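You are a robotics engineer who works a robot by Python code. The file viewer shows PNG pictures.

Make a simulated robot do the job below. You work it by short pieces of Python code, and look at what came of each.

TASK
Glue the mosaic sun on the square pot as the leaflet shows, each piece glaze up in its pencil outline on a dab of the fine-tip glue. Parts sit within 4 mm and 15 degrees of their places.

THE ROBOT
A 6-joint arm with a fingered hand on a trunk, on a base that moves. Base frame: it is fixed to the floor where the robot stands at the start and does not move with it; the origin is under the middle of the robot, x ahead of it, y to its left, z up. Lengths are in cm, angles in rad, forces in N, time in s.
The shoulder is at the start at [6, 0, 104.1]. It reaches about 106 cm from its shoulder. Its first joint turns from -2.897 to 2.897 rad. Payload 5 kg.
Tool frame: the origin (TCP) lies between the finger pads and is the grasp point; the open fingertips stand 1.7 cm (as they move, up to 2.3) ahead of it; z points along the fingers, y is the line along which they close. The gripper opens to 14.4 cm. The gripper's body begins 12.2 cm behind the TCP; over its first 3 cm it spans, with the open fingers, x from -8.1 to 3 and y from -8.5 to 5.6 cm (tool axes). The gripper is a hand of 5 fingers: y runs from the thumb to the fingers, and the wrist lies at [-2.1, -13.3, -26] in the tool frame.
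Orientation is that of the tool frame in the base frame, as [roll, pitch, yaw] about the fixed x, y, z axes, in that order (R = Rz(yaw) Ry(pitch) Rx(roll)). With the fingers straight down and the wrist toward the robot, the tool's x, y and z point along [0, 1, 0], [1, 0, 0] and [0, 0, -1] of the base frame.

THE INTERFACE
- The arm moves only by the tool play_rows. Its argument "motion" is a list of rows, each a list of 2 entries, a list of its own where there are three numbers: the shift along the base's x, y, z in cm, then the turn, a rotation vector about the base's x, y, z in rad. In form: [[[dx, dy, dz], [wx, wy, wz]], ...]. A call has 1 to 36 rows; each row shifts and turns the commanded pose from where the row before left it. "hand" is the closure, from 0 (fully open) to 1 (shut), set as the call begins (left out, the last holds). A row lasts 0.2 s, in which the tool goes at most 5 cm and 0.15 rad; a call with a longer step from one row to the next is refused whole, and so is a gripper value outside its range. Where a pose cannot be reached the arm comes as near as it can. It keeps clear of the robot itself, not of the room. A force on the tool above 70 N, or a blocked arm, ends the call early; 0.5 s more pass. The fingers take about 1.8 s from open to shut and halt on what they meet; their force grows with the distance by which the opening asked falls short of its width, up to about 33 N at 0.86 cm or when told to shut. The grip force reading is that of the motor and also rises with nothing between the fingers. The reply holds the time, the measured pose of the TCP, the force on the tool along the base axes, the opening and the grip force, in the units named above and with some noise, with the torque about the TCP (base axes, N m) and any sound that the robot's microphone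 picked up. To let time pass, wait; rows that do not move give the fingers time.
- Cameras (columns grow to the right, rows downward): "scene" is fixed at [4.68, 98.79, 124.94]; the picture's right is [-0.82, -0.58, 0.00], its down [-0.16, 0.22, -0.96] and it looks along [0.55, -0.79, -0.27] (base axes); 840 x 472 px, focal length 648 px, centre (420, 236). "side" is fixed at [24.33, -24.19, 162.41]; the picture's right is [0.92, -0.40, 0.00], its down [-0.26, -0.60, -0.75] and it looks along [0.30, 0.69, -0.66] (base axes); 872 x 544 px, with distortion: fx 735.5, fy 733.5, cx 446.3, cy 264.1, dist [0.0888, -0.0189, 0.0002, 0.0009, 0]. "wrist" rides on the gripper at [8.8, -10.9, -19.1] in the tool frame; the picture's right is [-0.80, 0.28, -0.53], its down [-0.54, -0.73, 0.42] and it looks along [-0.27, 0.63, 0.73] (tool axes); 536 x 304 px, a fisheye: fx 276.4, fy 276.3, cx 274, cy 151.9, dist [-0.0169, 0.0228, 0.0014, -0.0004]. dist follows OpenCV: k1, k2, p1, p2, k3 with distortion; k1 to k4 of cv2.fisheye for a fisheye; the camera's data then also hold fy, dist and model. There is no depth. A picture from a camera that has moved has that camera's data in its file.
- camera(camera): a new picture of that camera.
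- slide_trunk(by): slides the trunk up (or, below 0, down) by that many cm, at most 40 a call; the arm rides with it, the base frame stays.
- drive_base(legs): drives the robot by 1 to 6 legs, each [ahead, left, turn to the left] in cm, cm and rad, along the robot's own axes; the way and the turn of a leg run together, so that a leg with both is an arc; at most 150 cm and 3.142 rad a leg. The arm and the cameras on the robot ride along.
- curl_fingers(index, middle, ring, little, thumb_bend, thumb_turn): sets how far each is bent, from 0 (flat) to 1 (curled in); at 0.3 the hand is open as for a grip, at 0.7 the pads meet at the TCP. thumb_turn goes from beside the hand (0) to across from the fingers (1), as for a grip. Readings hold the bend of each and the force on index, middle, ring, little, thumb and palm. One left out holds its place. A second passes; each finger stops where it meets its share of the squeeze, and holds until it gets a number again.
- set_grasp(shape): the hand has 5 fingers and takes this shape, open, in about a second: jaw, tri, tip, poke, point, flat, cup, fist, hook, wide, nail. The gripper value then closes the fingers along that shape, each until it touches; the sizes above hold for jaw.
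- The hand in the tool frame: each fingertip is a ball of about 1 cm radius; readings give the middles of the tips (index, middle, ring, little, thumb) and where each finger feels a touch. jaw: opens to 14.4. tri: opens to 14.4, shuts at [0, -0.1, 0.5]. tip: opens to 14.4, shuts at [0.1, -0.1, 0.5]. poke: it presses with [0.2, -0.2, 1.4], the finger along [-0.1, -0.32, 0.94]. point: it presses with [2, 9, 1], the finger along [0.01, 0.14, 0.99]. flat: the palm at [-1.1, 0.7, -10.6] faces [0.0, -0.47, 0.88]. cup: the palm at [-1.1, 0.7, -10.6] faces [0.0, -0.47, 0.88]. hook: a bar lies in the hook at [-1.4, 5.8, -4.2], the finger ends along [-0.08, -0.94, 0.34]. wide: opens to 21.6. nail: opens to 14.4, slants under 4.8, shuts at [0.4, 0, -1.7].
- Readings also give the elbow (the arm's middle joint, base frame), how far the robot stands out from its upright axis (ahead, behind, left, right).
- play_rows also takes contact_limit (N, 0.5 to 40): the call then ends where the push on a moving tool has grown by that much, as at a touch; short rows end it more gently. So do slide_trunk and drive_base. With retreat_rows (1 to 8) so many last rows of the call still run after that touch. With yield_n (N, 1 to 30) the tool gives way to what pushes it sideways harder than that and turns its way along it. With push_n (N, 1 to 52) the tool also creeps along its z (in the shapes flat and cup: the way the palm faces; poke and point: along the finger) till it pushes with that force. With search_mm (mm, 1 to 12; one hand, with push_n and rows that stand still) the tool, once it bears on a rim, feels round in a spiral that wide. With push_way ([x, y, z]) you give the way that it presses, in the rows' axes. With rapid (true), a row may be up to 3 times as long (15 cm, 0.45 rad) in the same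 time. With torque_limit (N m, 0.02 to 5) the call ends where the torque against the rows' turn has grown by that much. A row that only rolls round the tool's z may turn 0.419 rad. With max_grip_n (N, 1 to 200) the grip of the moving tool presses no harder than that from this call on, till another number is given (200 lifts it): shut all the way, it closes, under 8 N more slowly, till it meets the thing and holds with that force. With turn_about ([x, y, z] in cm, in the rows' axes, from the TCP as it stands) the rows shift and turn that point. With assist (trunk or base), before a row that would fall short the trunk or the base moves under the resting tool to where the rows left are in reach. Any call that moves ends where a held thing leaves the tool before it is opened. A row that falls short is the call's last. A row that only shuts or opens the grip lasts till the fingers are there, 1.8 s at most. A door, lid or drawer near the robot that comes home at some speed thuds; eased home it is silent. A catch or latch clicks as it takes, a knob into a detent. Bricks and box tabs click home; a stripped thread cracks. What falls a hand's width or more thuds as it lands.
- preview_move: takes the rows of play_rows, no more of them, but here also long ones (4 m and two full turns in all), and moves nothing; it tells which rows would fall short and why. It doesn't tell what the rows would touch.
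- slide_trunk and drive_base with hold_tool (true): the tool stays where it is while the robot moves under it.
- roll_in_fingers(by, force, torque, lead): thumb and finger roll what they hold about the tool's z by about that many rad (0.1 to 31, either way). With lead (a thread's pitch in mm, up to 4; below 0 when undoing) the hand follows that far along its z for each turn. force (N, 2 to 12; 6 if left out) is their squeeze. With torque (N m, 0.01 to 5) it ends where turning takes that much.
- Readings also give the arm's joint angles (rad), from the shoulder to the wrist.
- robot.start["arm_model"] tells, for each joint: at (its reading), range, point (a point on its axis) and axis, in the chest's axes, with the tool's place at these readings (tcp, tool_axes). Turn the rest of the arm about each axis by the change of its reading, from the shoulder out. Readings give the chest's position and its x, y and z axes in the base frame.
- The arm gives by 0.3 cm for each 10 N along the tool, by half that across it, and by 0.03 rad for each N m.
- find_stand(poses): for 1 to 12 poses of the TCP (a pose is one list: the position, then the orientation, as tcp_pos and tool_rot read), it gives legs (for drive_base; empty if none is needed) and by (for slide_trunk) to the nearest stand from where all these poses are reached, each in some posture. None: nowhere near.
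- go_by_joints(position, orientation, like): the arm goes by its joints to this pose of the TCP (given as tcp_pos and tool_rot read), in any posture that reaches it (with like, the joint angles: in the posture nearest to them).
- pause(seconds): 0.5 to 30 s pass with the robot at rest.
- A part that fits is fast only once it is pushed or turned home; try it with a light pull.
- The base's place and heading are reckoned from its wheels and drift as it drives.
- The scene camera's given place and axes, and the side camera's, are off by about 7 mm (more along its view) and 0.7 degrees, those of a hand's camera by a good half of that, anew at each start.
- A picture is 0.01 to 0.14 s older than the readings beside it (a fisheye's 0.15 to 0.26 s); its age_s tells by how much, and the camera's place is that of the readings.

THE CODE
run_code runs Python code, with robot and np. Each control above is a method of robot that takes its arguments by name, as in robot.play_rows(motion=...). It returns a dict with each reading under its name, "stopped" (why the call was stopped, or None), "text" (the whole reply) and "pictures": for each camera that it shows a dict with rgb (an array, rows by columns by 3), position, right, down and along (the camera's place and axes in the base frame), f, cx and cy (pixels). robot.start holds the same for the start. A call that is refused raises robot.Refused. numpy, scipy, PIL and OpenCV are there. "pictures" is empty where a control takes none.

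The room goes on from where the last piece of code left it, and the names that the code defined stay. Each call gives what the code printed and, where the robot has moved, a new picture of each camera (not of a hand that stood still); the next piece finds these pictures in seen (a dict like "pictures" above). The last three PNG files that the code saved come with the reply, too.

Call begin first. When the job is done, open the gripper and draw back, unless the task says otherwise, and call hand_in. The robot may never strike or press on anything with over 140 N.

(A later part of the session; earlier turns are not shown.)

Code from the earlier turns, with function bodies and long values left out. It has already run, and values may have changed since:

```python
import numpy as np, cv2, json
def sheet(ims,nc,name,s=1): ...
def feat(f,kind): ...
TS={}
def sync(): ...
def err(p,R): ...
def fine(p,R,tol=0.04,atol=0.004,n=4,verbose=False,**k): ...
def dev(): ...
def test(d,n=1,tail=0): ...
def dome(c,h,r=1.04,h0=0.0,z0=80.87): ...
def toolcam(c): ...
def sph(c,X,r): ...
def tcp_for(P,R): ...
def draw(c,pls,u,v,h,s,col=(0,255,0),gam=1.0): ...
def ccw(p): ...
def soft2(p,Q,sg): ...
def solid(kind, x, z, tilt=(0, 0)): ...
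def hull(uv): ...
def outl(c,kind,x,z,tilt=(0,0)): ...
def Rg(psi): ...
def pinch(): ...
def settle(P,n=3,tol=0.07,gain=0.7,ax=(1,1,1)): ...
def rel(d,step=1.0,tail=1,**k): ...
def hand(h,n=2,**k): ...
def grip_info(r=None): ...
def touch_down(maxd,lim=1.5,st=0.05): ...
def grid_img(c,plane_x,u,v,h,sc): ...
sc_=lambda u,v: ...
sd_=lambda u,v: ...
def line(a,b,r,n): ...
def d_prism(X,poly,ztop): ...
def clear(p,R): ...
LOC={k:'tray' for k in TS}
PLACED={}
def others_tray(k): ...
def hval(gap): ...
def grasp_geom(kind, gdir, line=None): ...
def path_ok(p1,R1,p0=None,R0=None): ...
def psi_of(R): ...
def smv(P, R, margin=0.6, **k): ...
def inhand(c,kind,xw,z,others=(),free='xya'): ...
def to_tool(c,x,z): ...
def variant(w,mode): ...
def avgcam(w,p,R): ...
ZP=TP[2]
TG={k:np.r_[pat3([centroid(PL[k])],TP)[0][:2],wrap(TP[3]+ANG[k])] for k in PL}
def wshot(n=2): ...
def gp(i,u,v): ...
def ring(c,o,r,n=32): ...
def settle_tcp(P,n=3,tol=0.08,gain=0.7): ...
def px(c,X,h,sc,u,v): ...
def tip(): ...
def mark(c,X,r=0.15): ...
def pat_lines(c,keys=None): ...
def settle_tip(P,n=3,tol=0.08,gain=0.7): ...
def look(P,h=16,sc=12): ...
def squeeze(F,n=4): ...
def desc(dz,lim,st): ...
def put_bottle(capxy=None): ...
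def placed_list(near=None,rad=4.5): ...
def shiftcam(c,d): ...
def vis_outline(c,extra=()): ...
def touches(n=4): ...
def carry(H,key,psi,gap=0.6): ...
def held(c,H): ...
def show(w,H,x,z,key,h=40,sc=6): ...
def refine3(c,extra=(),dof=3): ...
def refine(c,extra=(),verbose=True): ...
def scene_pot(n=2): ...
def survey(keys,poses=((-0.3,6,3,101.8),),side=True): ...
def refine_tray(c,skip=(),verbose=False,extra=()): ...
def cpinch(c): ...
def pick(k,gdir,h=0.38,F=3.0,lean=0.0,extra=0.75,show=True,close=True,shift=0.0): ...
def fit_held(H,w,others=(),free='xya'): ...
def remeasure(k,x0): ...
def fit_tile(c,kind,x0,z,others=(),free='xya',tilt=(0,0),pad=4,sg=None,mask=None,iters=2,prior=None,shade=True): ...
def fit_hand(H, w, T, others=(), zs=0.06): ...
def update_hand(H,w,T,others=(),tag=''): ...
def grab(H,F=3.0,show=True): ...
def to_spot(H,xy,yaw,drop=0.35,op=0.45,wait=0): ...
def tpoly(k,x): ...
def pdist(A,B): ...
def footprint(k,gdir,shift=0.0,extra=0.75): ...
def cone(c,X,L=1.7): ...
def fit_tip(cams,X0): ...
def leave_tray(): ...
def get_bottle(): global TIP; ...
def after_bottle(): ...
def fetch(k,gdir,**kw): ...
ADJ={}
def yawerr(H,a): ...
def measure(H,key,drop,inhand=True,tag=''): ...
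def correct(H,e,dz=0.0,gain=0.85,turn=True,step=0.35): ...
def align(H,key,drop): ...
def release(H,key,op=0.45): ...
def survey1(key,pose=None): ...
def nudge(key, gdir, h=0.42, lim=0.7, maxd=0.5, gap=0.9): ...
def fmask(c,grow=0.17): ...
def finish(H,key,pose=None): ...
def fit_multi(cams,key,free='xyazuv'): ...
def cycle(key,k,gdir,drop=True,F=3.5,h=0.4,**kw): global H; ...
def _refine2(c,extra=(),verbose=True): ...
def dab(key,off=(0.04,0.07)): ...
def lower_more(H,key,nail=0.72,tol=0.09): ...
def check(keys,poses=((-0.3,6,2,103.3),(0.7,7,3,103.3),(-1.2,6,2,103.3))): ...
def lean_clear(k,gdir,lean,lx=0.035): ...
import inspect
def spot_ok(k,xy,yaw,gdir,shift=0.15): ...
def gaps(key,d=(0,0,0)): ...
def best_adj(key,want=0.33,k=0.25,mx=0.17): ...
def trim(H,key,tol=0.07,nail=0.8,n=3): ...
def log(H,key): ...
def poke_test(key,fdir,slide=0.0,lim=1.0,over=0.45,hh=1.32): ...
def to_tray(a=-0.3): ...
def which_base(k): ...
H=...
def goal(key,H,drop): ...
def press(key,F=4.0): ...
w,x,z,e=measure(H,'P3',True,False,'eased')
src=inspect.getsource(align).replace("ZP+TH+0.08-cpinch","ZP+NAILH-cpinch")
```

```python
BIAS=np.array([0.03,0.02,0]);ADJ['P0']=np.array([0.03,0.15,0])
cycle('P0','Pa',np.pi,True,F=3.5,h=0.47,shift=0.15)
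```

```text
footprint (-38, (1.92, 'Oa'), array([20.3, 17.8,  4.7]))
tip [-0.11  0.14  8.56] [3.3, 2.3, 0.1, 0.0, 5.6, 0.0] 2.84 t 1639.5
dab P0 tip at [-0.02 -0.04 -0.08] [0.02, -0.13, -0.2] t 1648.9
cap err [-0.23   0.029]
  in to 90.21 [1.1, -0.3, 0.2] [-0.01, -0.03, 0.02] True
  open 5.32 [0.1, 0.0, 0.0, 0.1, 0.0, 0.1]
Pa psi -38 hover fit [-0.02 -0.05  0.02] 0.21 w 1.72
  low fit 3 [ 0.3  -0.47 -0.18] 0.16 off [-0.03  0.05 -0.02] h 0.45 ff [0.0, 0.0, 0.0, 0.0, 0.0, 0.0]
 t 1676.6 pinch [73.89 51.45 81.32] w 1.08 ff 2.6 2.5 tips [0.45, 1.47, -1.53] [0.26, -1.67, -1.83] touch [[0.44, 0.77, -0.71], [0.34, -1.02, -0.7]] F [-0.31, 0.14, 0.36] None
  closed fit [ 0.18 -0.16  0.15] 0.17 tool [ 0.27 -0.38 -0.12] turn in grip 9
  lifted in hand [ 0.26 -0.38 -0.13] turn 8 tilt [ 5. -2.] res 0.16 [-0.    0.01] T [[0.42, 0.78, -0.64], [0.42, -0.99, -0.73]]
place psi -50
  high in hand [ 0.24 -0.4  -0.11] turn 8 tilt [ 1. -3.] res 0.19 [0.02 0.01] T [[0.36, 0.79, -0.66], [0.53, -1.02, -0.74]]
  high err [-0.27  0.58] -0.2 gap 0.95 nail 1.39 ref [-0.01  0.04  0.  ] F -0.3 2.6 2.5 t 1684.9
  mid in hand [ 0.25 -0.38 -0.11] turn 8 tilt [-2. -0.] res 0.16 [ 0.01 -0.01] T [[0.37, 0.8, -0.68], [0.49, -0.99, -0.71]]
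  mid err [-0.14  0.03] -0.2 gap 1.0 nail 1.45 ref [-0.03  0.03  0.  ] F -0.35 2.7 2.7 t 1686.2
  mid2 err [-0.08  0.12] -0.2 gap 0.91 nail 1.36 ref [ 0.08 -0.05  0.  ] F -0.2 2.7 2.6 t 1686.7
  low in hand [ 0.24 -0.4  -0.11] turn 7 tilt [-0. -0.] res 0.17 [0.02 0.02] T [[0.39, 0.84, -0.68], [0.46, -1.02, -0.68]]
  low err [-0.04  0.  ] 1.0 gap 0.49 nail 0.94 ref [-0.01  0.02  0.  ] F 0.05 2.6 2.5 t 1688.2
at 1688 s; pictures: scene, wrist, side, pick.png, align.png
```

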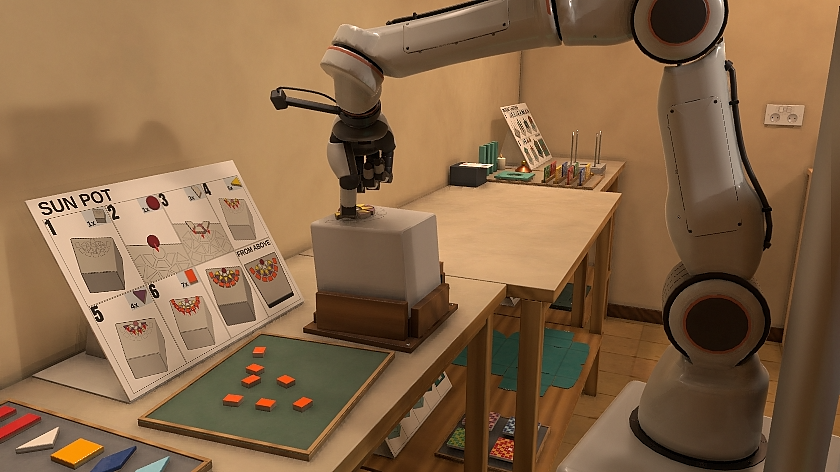

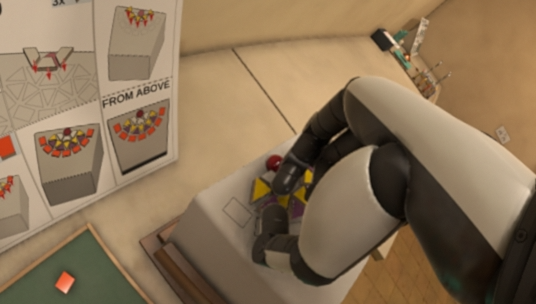

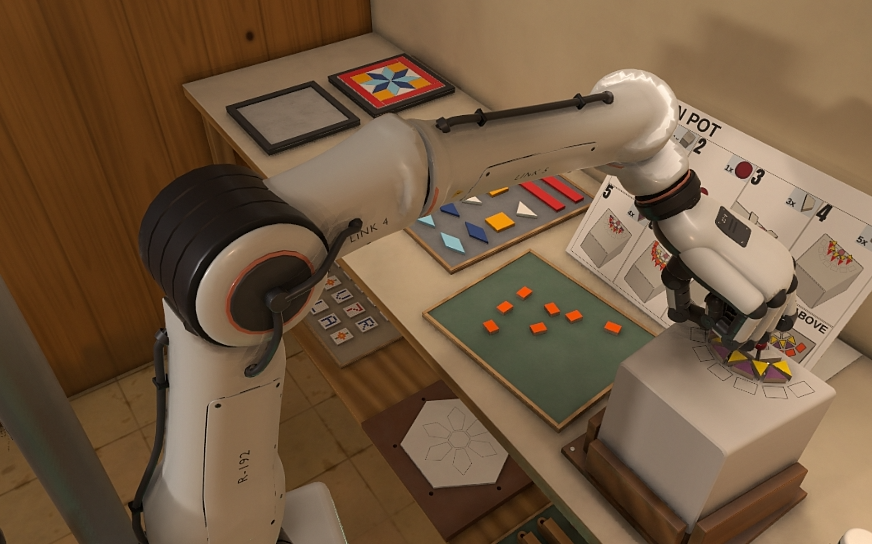

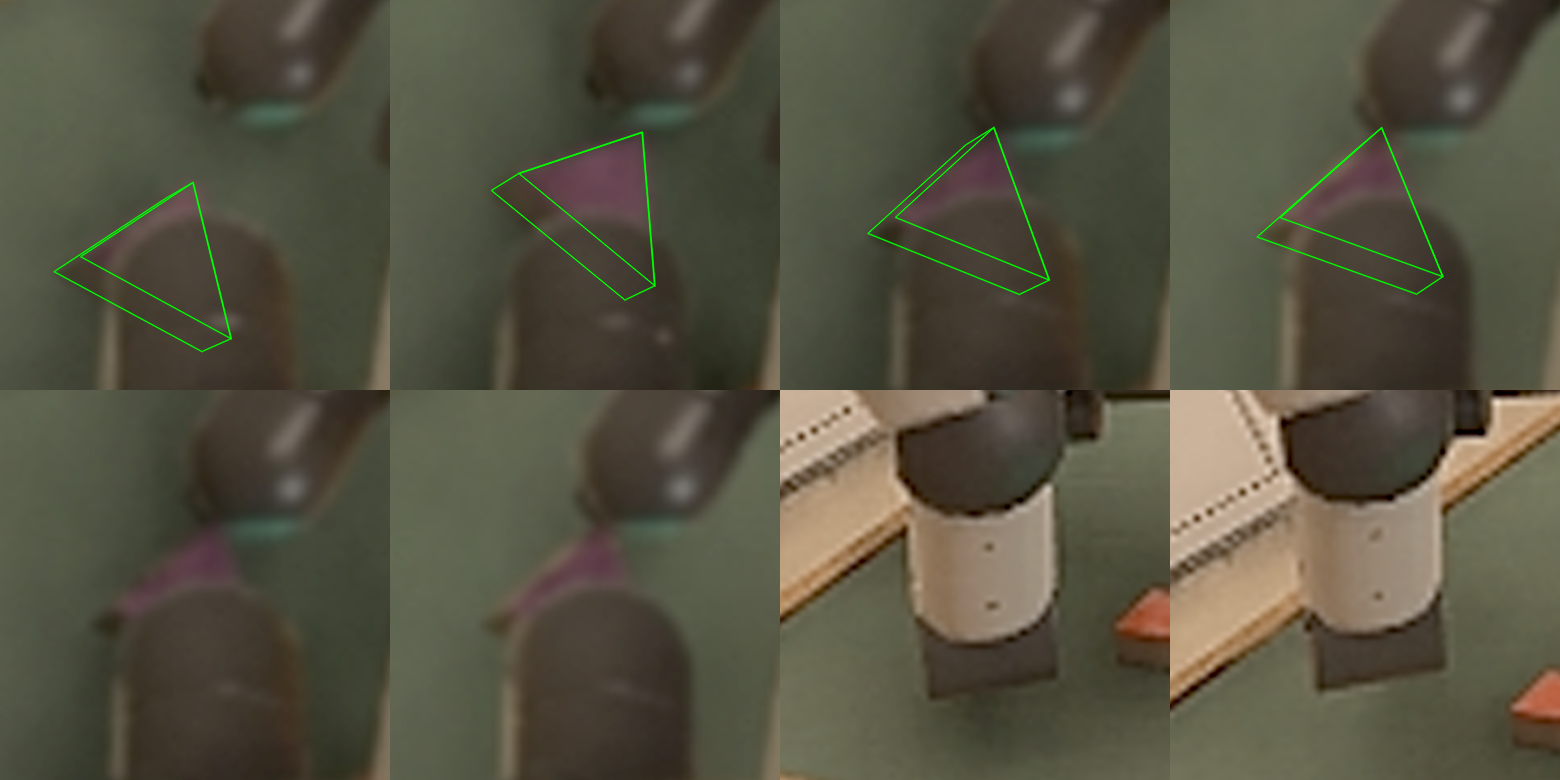

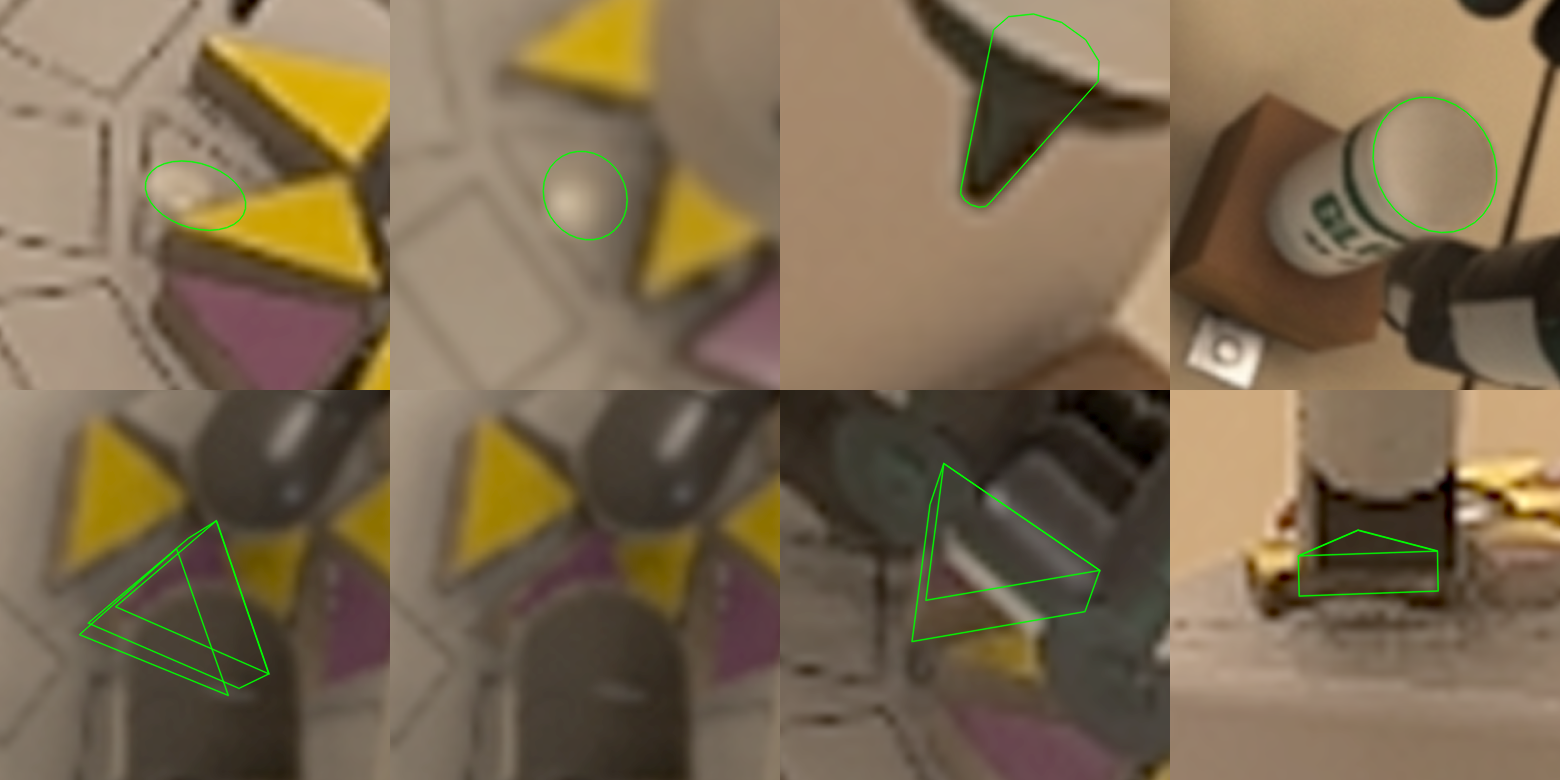

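```python
w,x,z=H['last']
for k in ('Y0',):
    oth=[o for o in placed_list(PLACED[k]) if o[1] is not PLACED[k]]+[('P',x,z)]
    f,e=fit_tile(w,k[0],PLACED[k],ZP,oth,pad=3);print(k,(f[:3]-PLACED[k]).round(2),e)
L=[outl(w,k[0],PLACED[k],ZP)[0] for k in('Y0','Y1','Y2','P1')]+outl(w,'P',x,z)[:1]+pat_lines(w,['O0','O1','O2'])
sheet([draw(w,L,265,205,48,8,gam=0.7),draw(w,[],265,205,48,8,gam=0.7)],2,'b.png')
print(x[:2]-TG['P0'][:2],gaps('P0',x-TG['P0']))
```

```text
Y0 [ 0.04 -0.02  0.01] 0.1423752923096509
[0.034 0.142] {'Y0': 0.39, 'Y1': 0.19, 'O0?': 0.33, 'O1?': 0.33, 'O2?': 0.59}
at 1688 s; pictures: b.png
```

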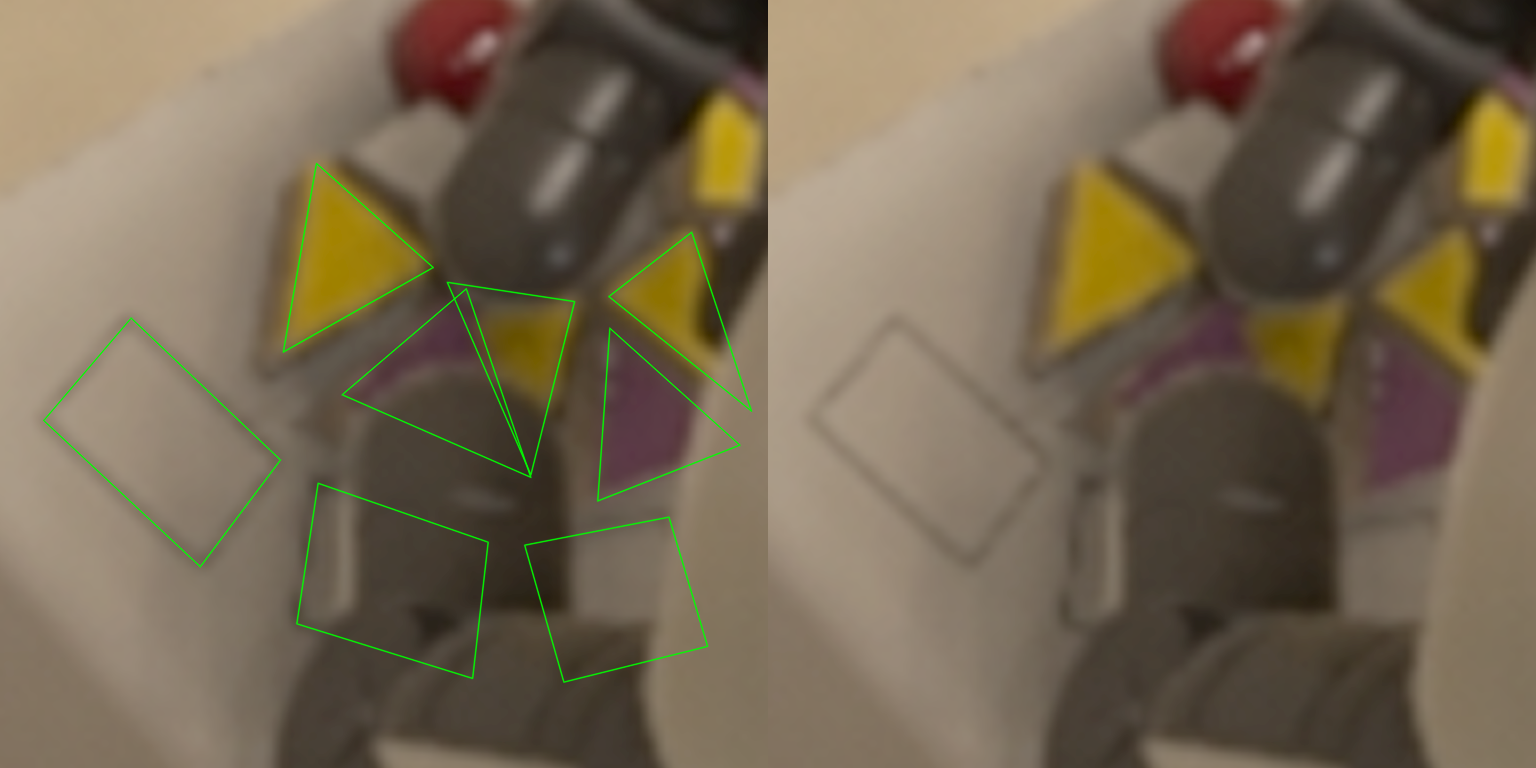

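```python
trim(H,'P0',nail=0.8,tol=0.07,n=2);finish(H,'P0');log(H,'P0')
```

```text
last err [ 0.01 -0.03] 1.0 gap 0.33 nail 0.78 ref [0.06 0.08 0.  ] F 0.5 2.7 2.4 t 1688.8
  pred [-0.02  0.17]
released P0 t 1690.3 dab age 41 ff 0.2 0.0
SET P0 off [-0.07  0.19] |0.21| turn 0.0 tilt [ 1. -1.] res 0.26
  pressed [6.2, 0.0, 0.1, 0.0, 0.1, 0.0] Fz 5.15 at [ 0.03 -0.05  0.89] t 1700.8
SET P0 off [-0.07  0.2 ] |0.22| turn 0.3 tilt [-0. -1.] res 0.22
  release shift in tool axes ('P0', [0.24, -0.4, -0.11], [-0.03, -0.06])
at 1703 s; pictures: scene, wrist, side, set.png
```

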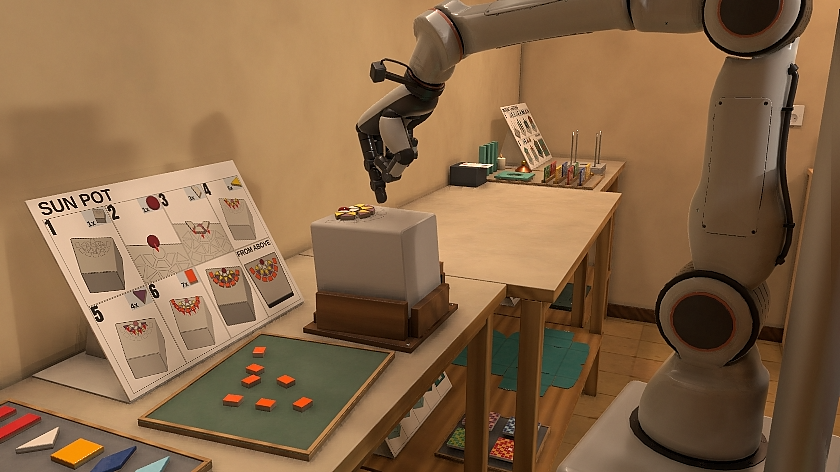

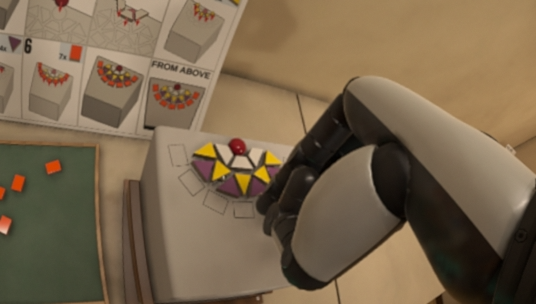

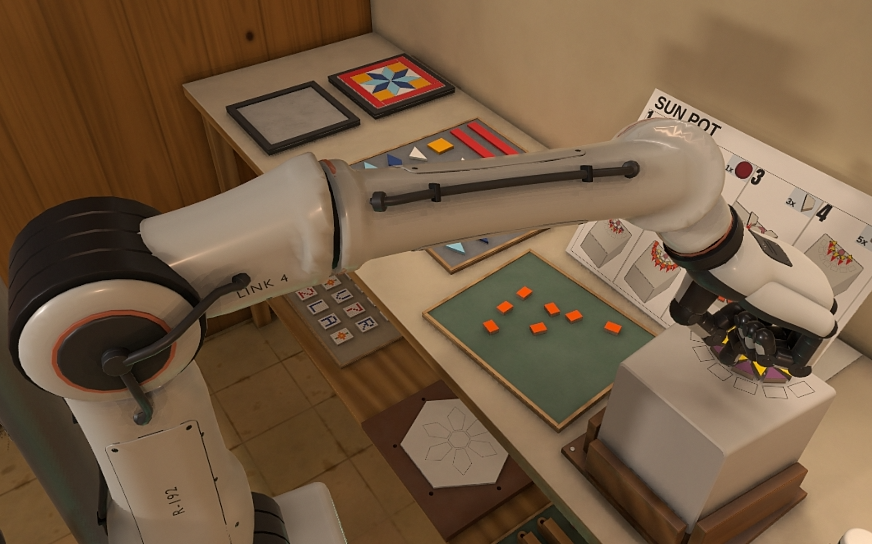

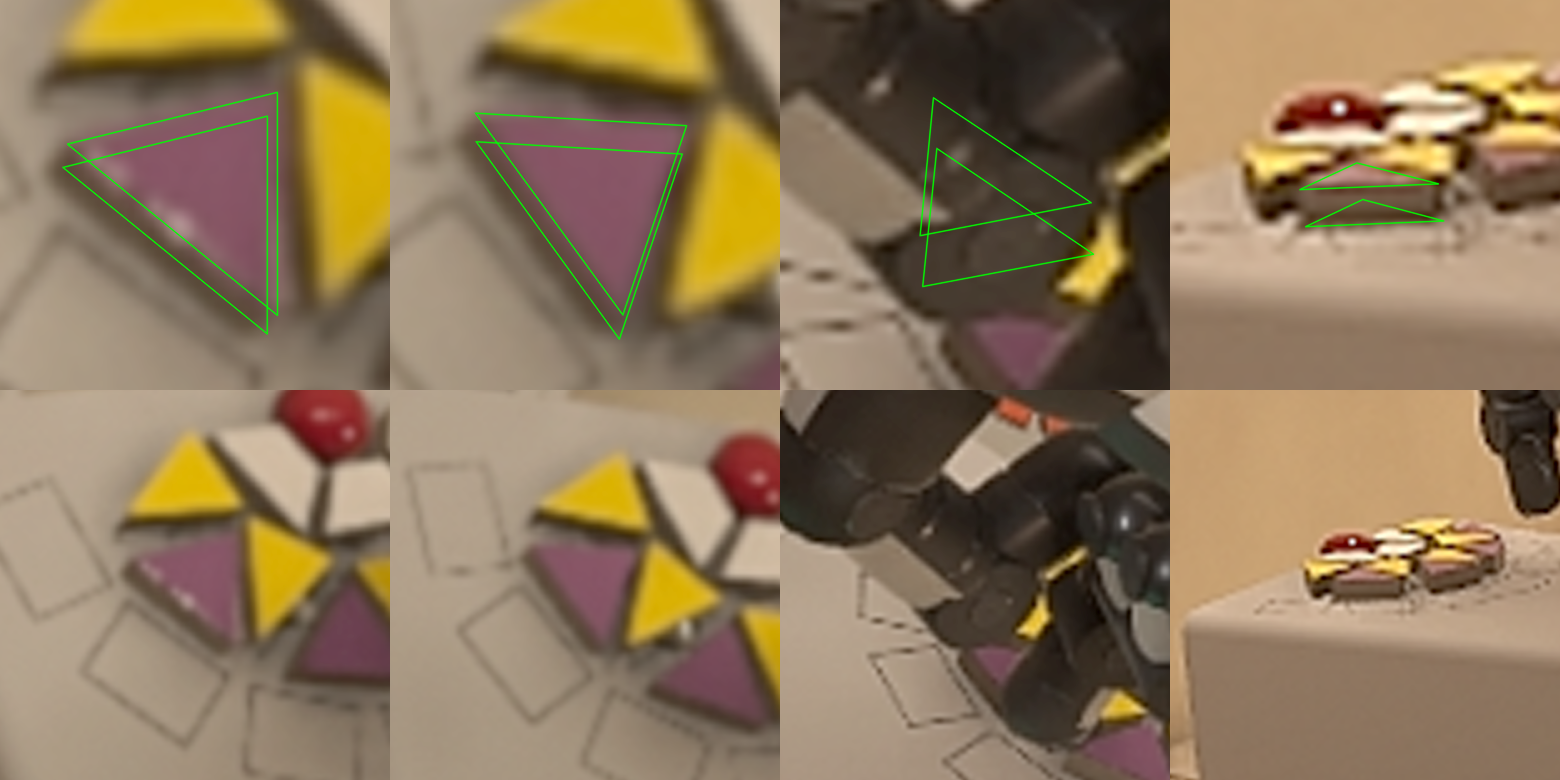

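```python
out,cams,s,c=check(['P0','P1','P2','P3','Y0','Y1','Y4'])
for k in TG:
    if k not in PLACED:
        d=best_adj(k);print(k,gaps(k),'->',d,gaps(k,d))
for k in TS:
    if LOC[k]=='tray': print(k,TS[k].round(1),footprint(k,np.pi,0.3), footprint(k,0,0.3))
```

```text
P0 off [-0.05  0.23] turn 1.0 z 0.05 tilt [-2.1  2.2]
P1 off [-0.03  0.05] turn -1.3 z -0.07 tilt [ 3.2 -0.6]
P2 off [0.05 0.02] turn 0.1 z -0.04 tilt [0.5 1.4]
P3 off [0.09 0.  ] turn -1.0 z 0.05 tilt [ 1.4 -0.9]
Y0 off [0.14 0.07] turn -2.1 z 0.01 tilt [ 1.1 -0.1]
Y1 off [0.1  0.28] turn -2.1 z 0.06 tilt [-1.8  1. ]
Y4 off [ 0.15 -0.  ] turn 1.3 z 0.02 tilt [ 0.8 -1.1]
O0 {'Y0': 0.54, 'P0': 0.19, 'O1?': 0.47} -> [-0.06  0.1   0.  ] {'Y0': 0.65, 'P0': 0.31, 'O1?': 0.51}
O1 {'Y1': 0.6, 'P0': 0.25, 'O0?': 0.47, 'O2?': 0.47} -> [-0.04  0.04  0.  ] {'Y1': 0.66, 'P0': 0.31, 'O0?': 0.49, 'O2?': 0.5}
O2 {'Y1': 0.65, 'P0': 0.61, 'P1': 0.34, 'O1?': 0.47, 'O3?': 0.47} -> [-0. -0.  0.] {'Y1': 0.65, 'P0': 0.61, 'P1': 0.34, 'O1?': 0.47, 'O3?': 0.47}
O3 {'Y2': 0.48, 'P1': 0.32, 'P2': 0.41, 'O2?': 0.47, 'O4?': 0.47} -> [-0. -0.  0.] {'Y2': 0.48, 'P1': 0.32, 'P2': 0.41, 'O2?': 0.47, 'O4?': 0.47}
O4 {'Y3': 0.69, 'P2': 0.4, 'P3': 0.63, 'O3?': 0.47, 'O5?': 0.47} -> [-0. -0.  0.] {'Y3': 0.69, 'P2': 0.4, 'P3': 0.63, 'O3?': 0.47, 'O5?': 0.47}
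O5 {'P3': 0.47, 'O4?': 0.47, 'O6?': 0.47} -> [-0. -0.  0.] {'P3': 0.47, 'O4?': 0.47, 'O6?': 0.47}
O6 {'Y4': 0.55, 'P3': 0.42, 'O5?': 0.47} -> [-0. -0.  0.] {'Y4': 0.55, 'P3': 0.42, 'O5?': 0.47}
Oa [69.7 49.6 -1.2] (113, (-1.61, 'Od'), array([ 9.7, 15.1,  8.5])) (-67, (0.99, 'Od'), array([19.6, 17.1, 10.4]))
Ob [65.4 47.8  1.9] (-71, (2.24, 'Of'), array([19.2, 16.7, 14.8])) (109, (-0.36, 'Of'), array([ 9.1, 15.4, 12.4]))
Oc [61.6 44.9 -3.1] (5, (0.46, 'Ob'), array([17. , 15. , 14.3])) (-175, (0.82, 'Ob'), array([11.7, 14.7, 13.6]))
Od [72.  44.6  0. ] (-180, (0.67, 'Oe'), array([ 9.8, 15.1,  4.8])) (0, (1.0, 'Of'), array([13.5, 11.5,  5.6]))
Oe [74.3 41.9 -1.5] (93, (0.25, 'Od'), array([2.9, 9. , 5. ])) (-87, (0.5, 'Od'), array([11. ,  8.4,  6.9]))
Of [68.  41.8 -1.6] (86, (2.41, 'Ob'), array([ 4.1, 11.1, 10.1])) (-94, (0.77, 'Ob'), array([12.9, 10.5, 11.2]))
Og [78.4 37.5  0.7] (-142, (4.26, 'Oe'), array([9.4, 6.9, 0.4])) (38, (3.66, 'Oe'), array([4. , 6.8, 2. ]))
at 1711 s; pictures: scene, wrist, side, a.png
```

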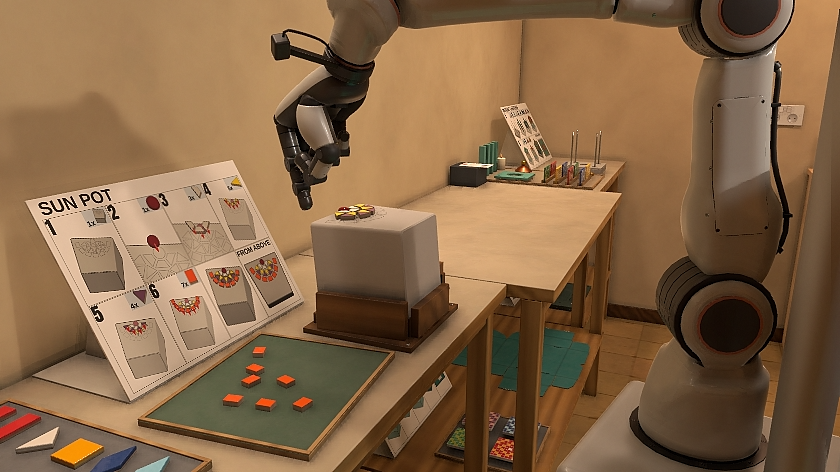

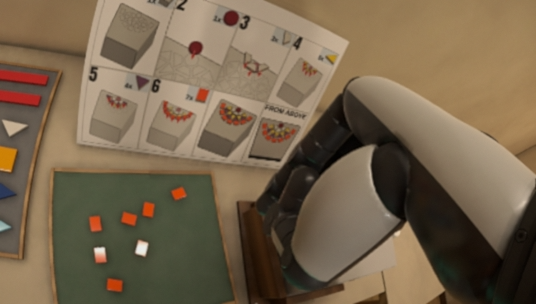

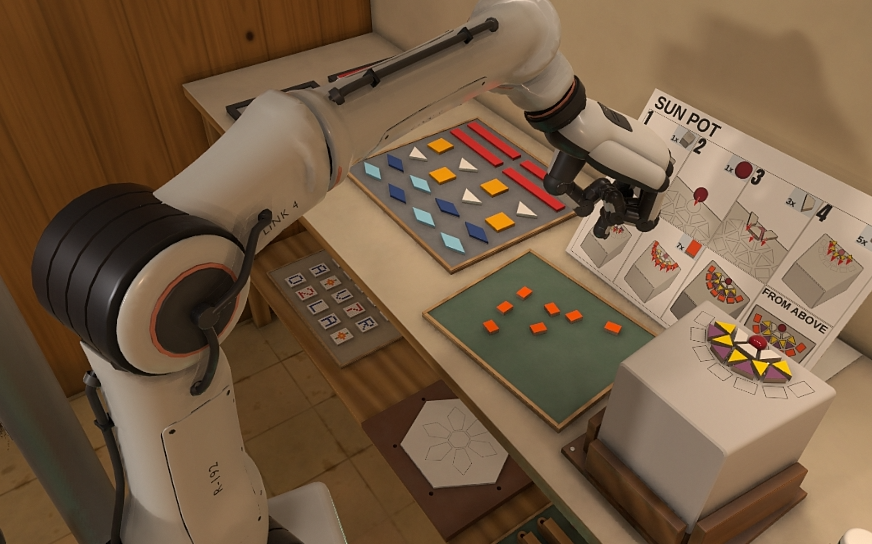

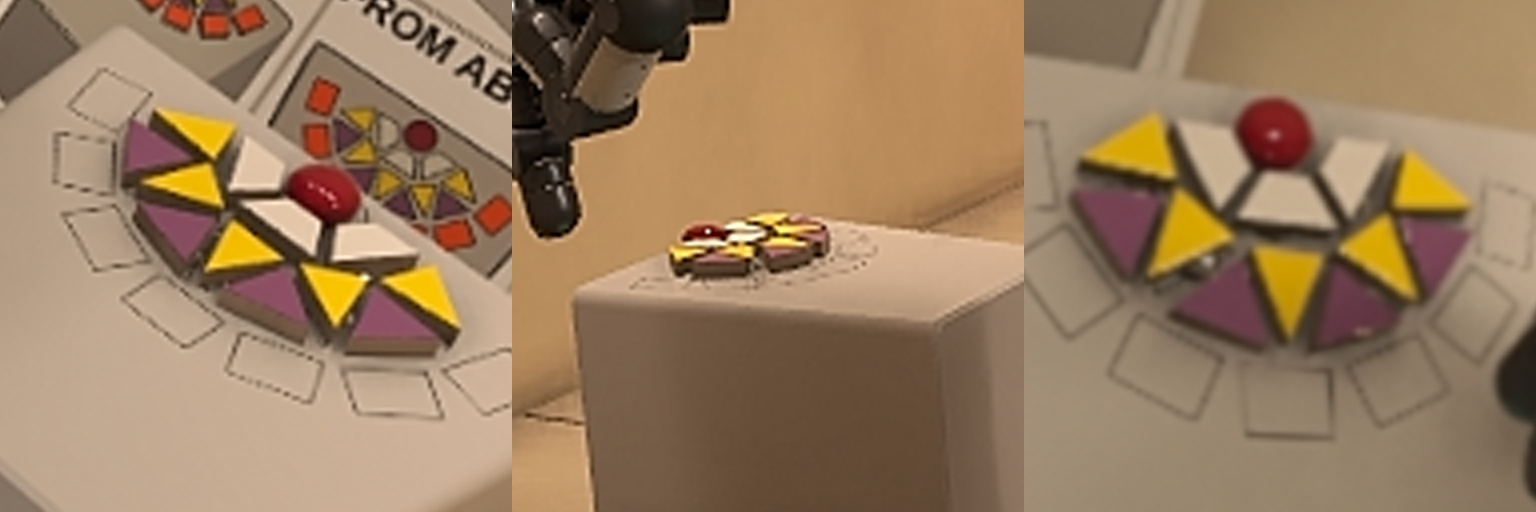

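```python
BIAS=np.array([-0.02,-0.05,0]);NAILH=0.84
cycle('O6','Of',np.pi,True,F=4.0,h=0.46,shift=0.3)
```

```text
footprint (86, (2.41, 'Ob'), array([ 4.1, 11.1, 10.1]))
tip [0.04 0.18 8.51] [4.2, 2.3, 0.0, 0.0, 6.0, 0.1] 2.76 t 1725.5
dab O6 tip at [ 0.01  0.07 -0.16] [0.06, 0.12, 0.81] t 1734.5
cap err [-0.138 -0.114]
  in to 89.99 [1.5, 1.0, 0.7] [-0.02, -0.07, -0.03] True
  open 5.44 [0.0, 0.0, 0.0, 0.0, 0.1, 0.0]
Of psi 86 hover fit [0.01 0.   0.01] 0.11 w 1.49
  low fit 1 [0.04 0.03 0.01] 0.14 off [-0.06  0.09 -0.  ] h 0.46 ff [0.0, 0.0, 0.0, 0.0, 0.0, 0.1]
 t 1760.7 pinch [67.62 41.82 81.37] w 0.85 ff 3.7 3.7 tips [0.35, 1.48, -1.55] [0.32, -1.63, -1.77] touch [[-0.25, 0.69, -0.69], [-0.24, -0.93, -0.71]] F [0.07, 0.2, 0.34] None
  closed fit [ 0.09  0.05 -0.02] 0.12 tool [-0.13  0.01 -0.07] turn in grip -1
  lifted in hand [-0.1  -0.1  -0.08] turn 2 tilt [1. 2.] res 0.1 [0.02 0.02] T [[-0.17, 0.72, -0.68], [-0.29, -0.9, -0.7]]
place psi 87
  high in hand [-0.17 -0.08 -0.06] turn 2 tilt [ 5. -8.] res 0.14 [ 0.02 -0.02] T [[-0.19, 0.81, -0.72], [-0.18, -0.8, -0.69]]
  high err [-0.36  0.38] 0.4 gap 1.26 nail 1.74 ref [-0.05  0.    0.11] F -0.47 3.6 3.5 t 1769.4
  mid in hand [-0.16 -0.06 -0.04] turn 1 tilt [ 4. -7.] res 0.14 [ 0.02 -0.02] T [[-0.21, 0.83, -0.71], [-0.23, -0.78, -0.74]]
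  mid err [-0.02 -0.  ] 1.0 gap 0.91 nail 1.41 ref [-0.05 -0.05  0.04] F 0.14 3.5 3.5 t 1770.9
  low in hand [-0.17 -0.07 -0.04] turn 1 tilt [ 5. -5.] res 0.12 [ 0.01 -0.02] T [[-0.19, 0.79, -0.72], [-0.18, -0.8, -0.7]]
  low err [-0.14 -0.03] 0.5 gap 0.38 nail 0.88 ref [-0.02 -0.13  0.07] F -0.45 3.5 3.5 t 1772.4
  low err [-0.04  0.02] 0.5 gap 0.31 nail 0.82 ref [-0.03 -0.11  0.08] F 0.2 3.7 3.1 t 1773.3
at 1773 s; pictures: scene, wrist, side, pick.png, align.png
```

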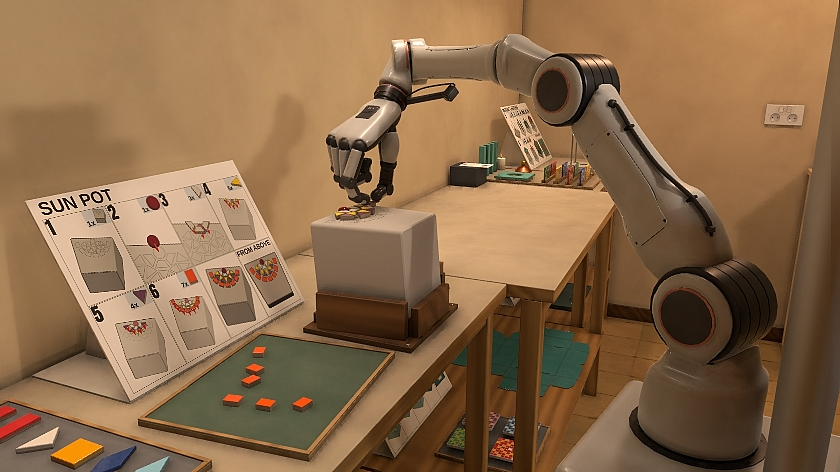

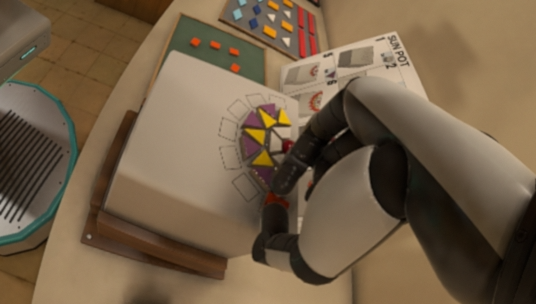

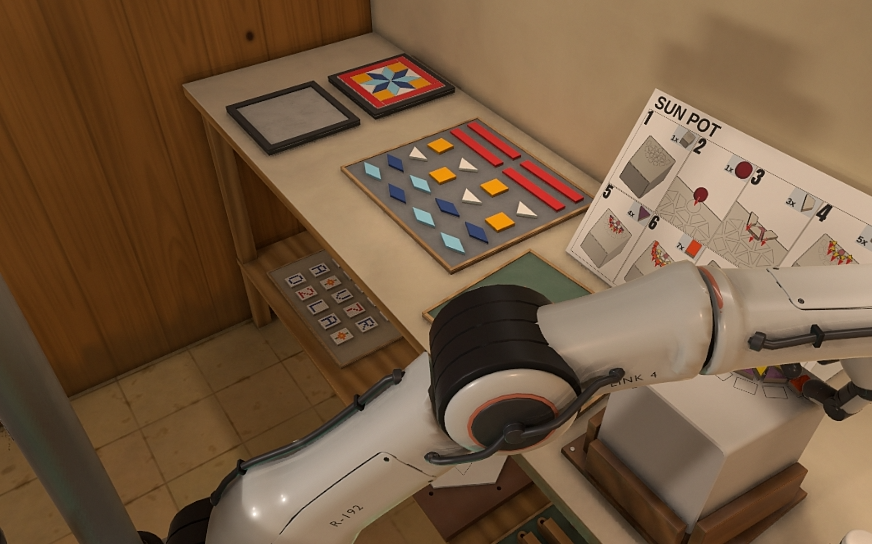

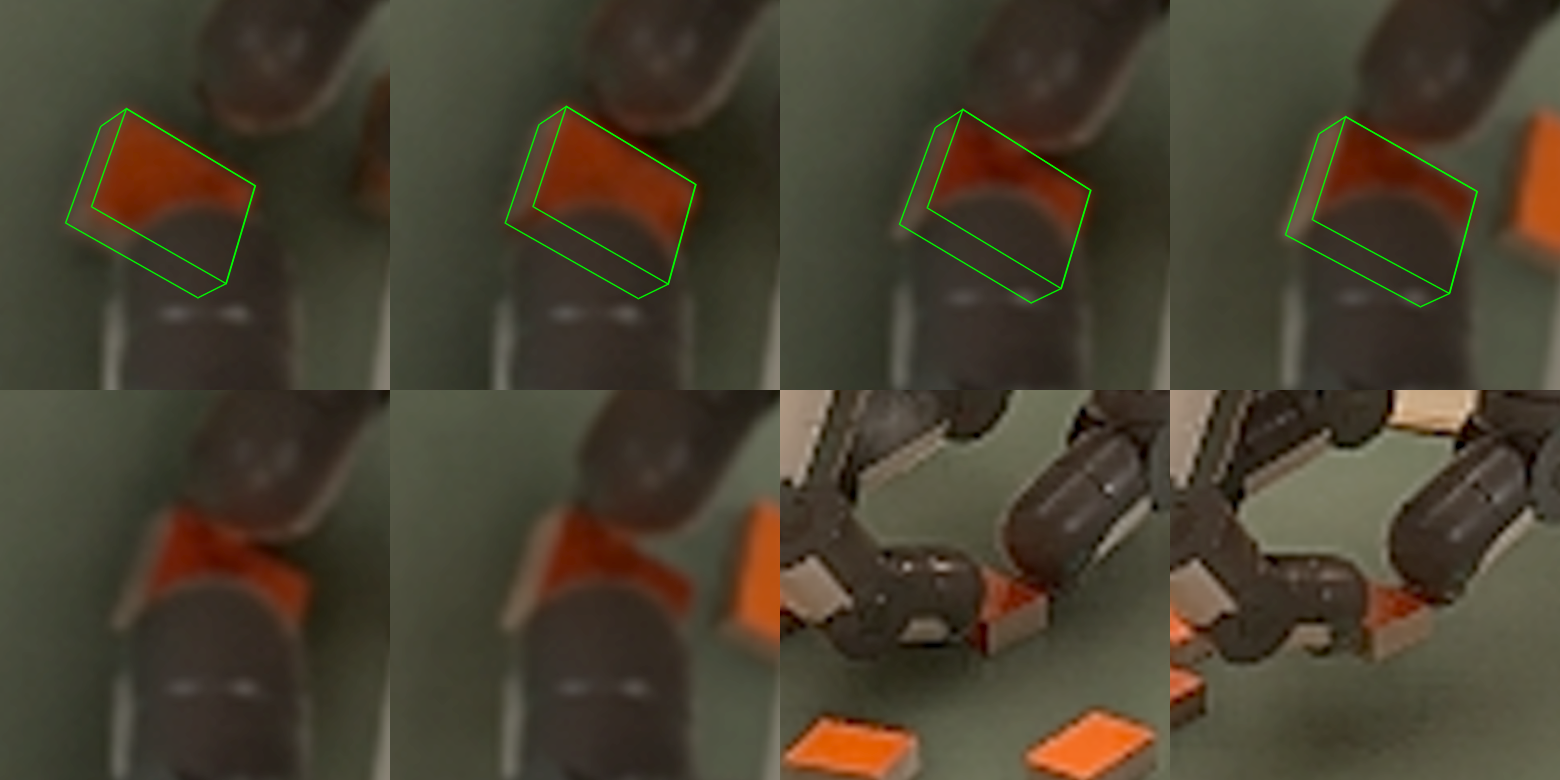

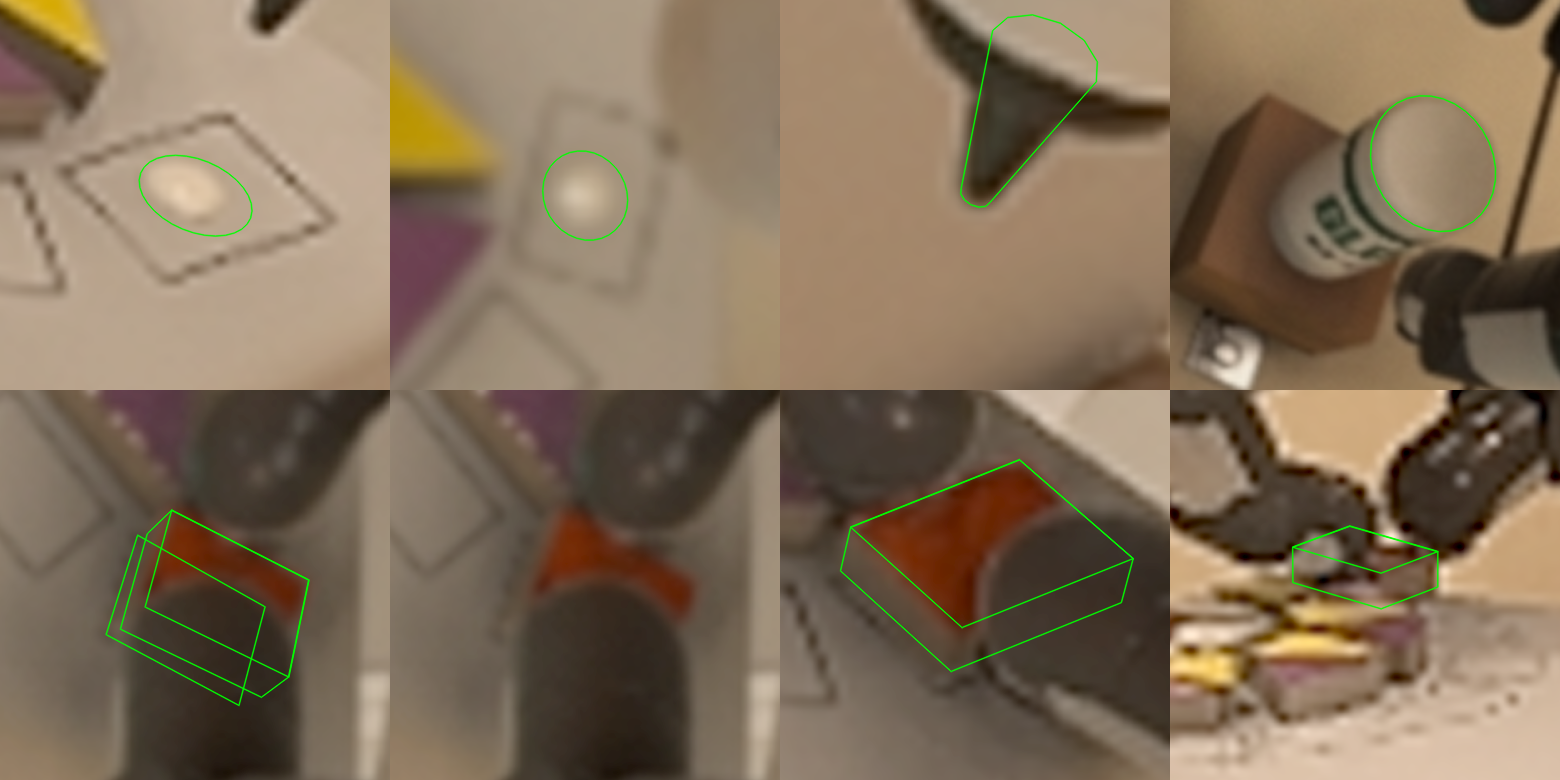

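```python
trim(H,'O6',nail=0.8,tol=0.07,n=1);finish(H,'O6');log(H,'O6')
```

```text
pred [0.02 0.03]
released O6 t 1774.6 dab age 40 ff 0.6 0.0
SET O6 off [ 0.01 -0.  ] |0.01| turn -3.9 tilt [-1. -1.] res 0.15
  pressed [5.7, 0.1, 0.0, 0.0, 0.0, 0.0] Fz 6.05 at [0.21 0.09 0.82] t 1786.9
SET O6 off [0.12 0.02] |0.12| turn -3.3 tilt [-6.  2.] res 0.19
  release shift in tool axes ('O6', [-0.17, -0.07, -0.04], [-0.05, -0.02])
at 1789 s; pictures: scene, wrist, side, set.png
```

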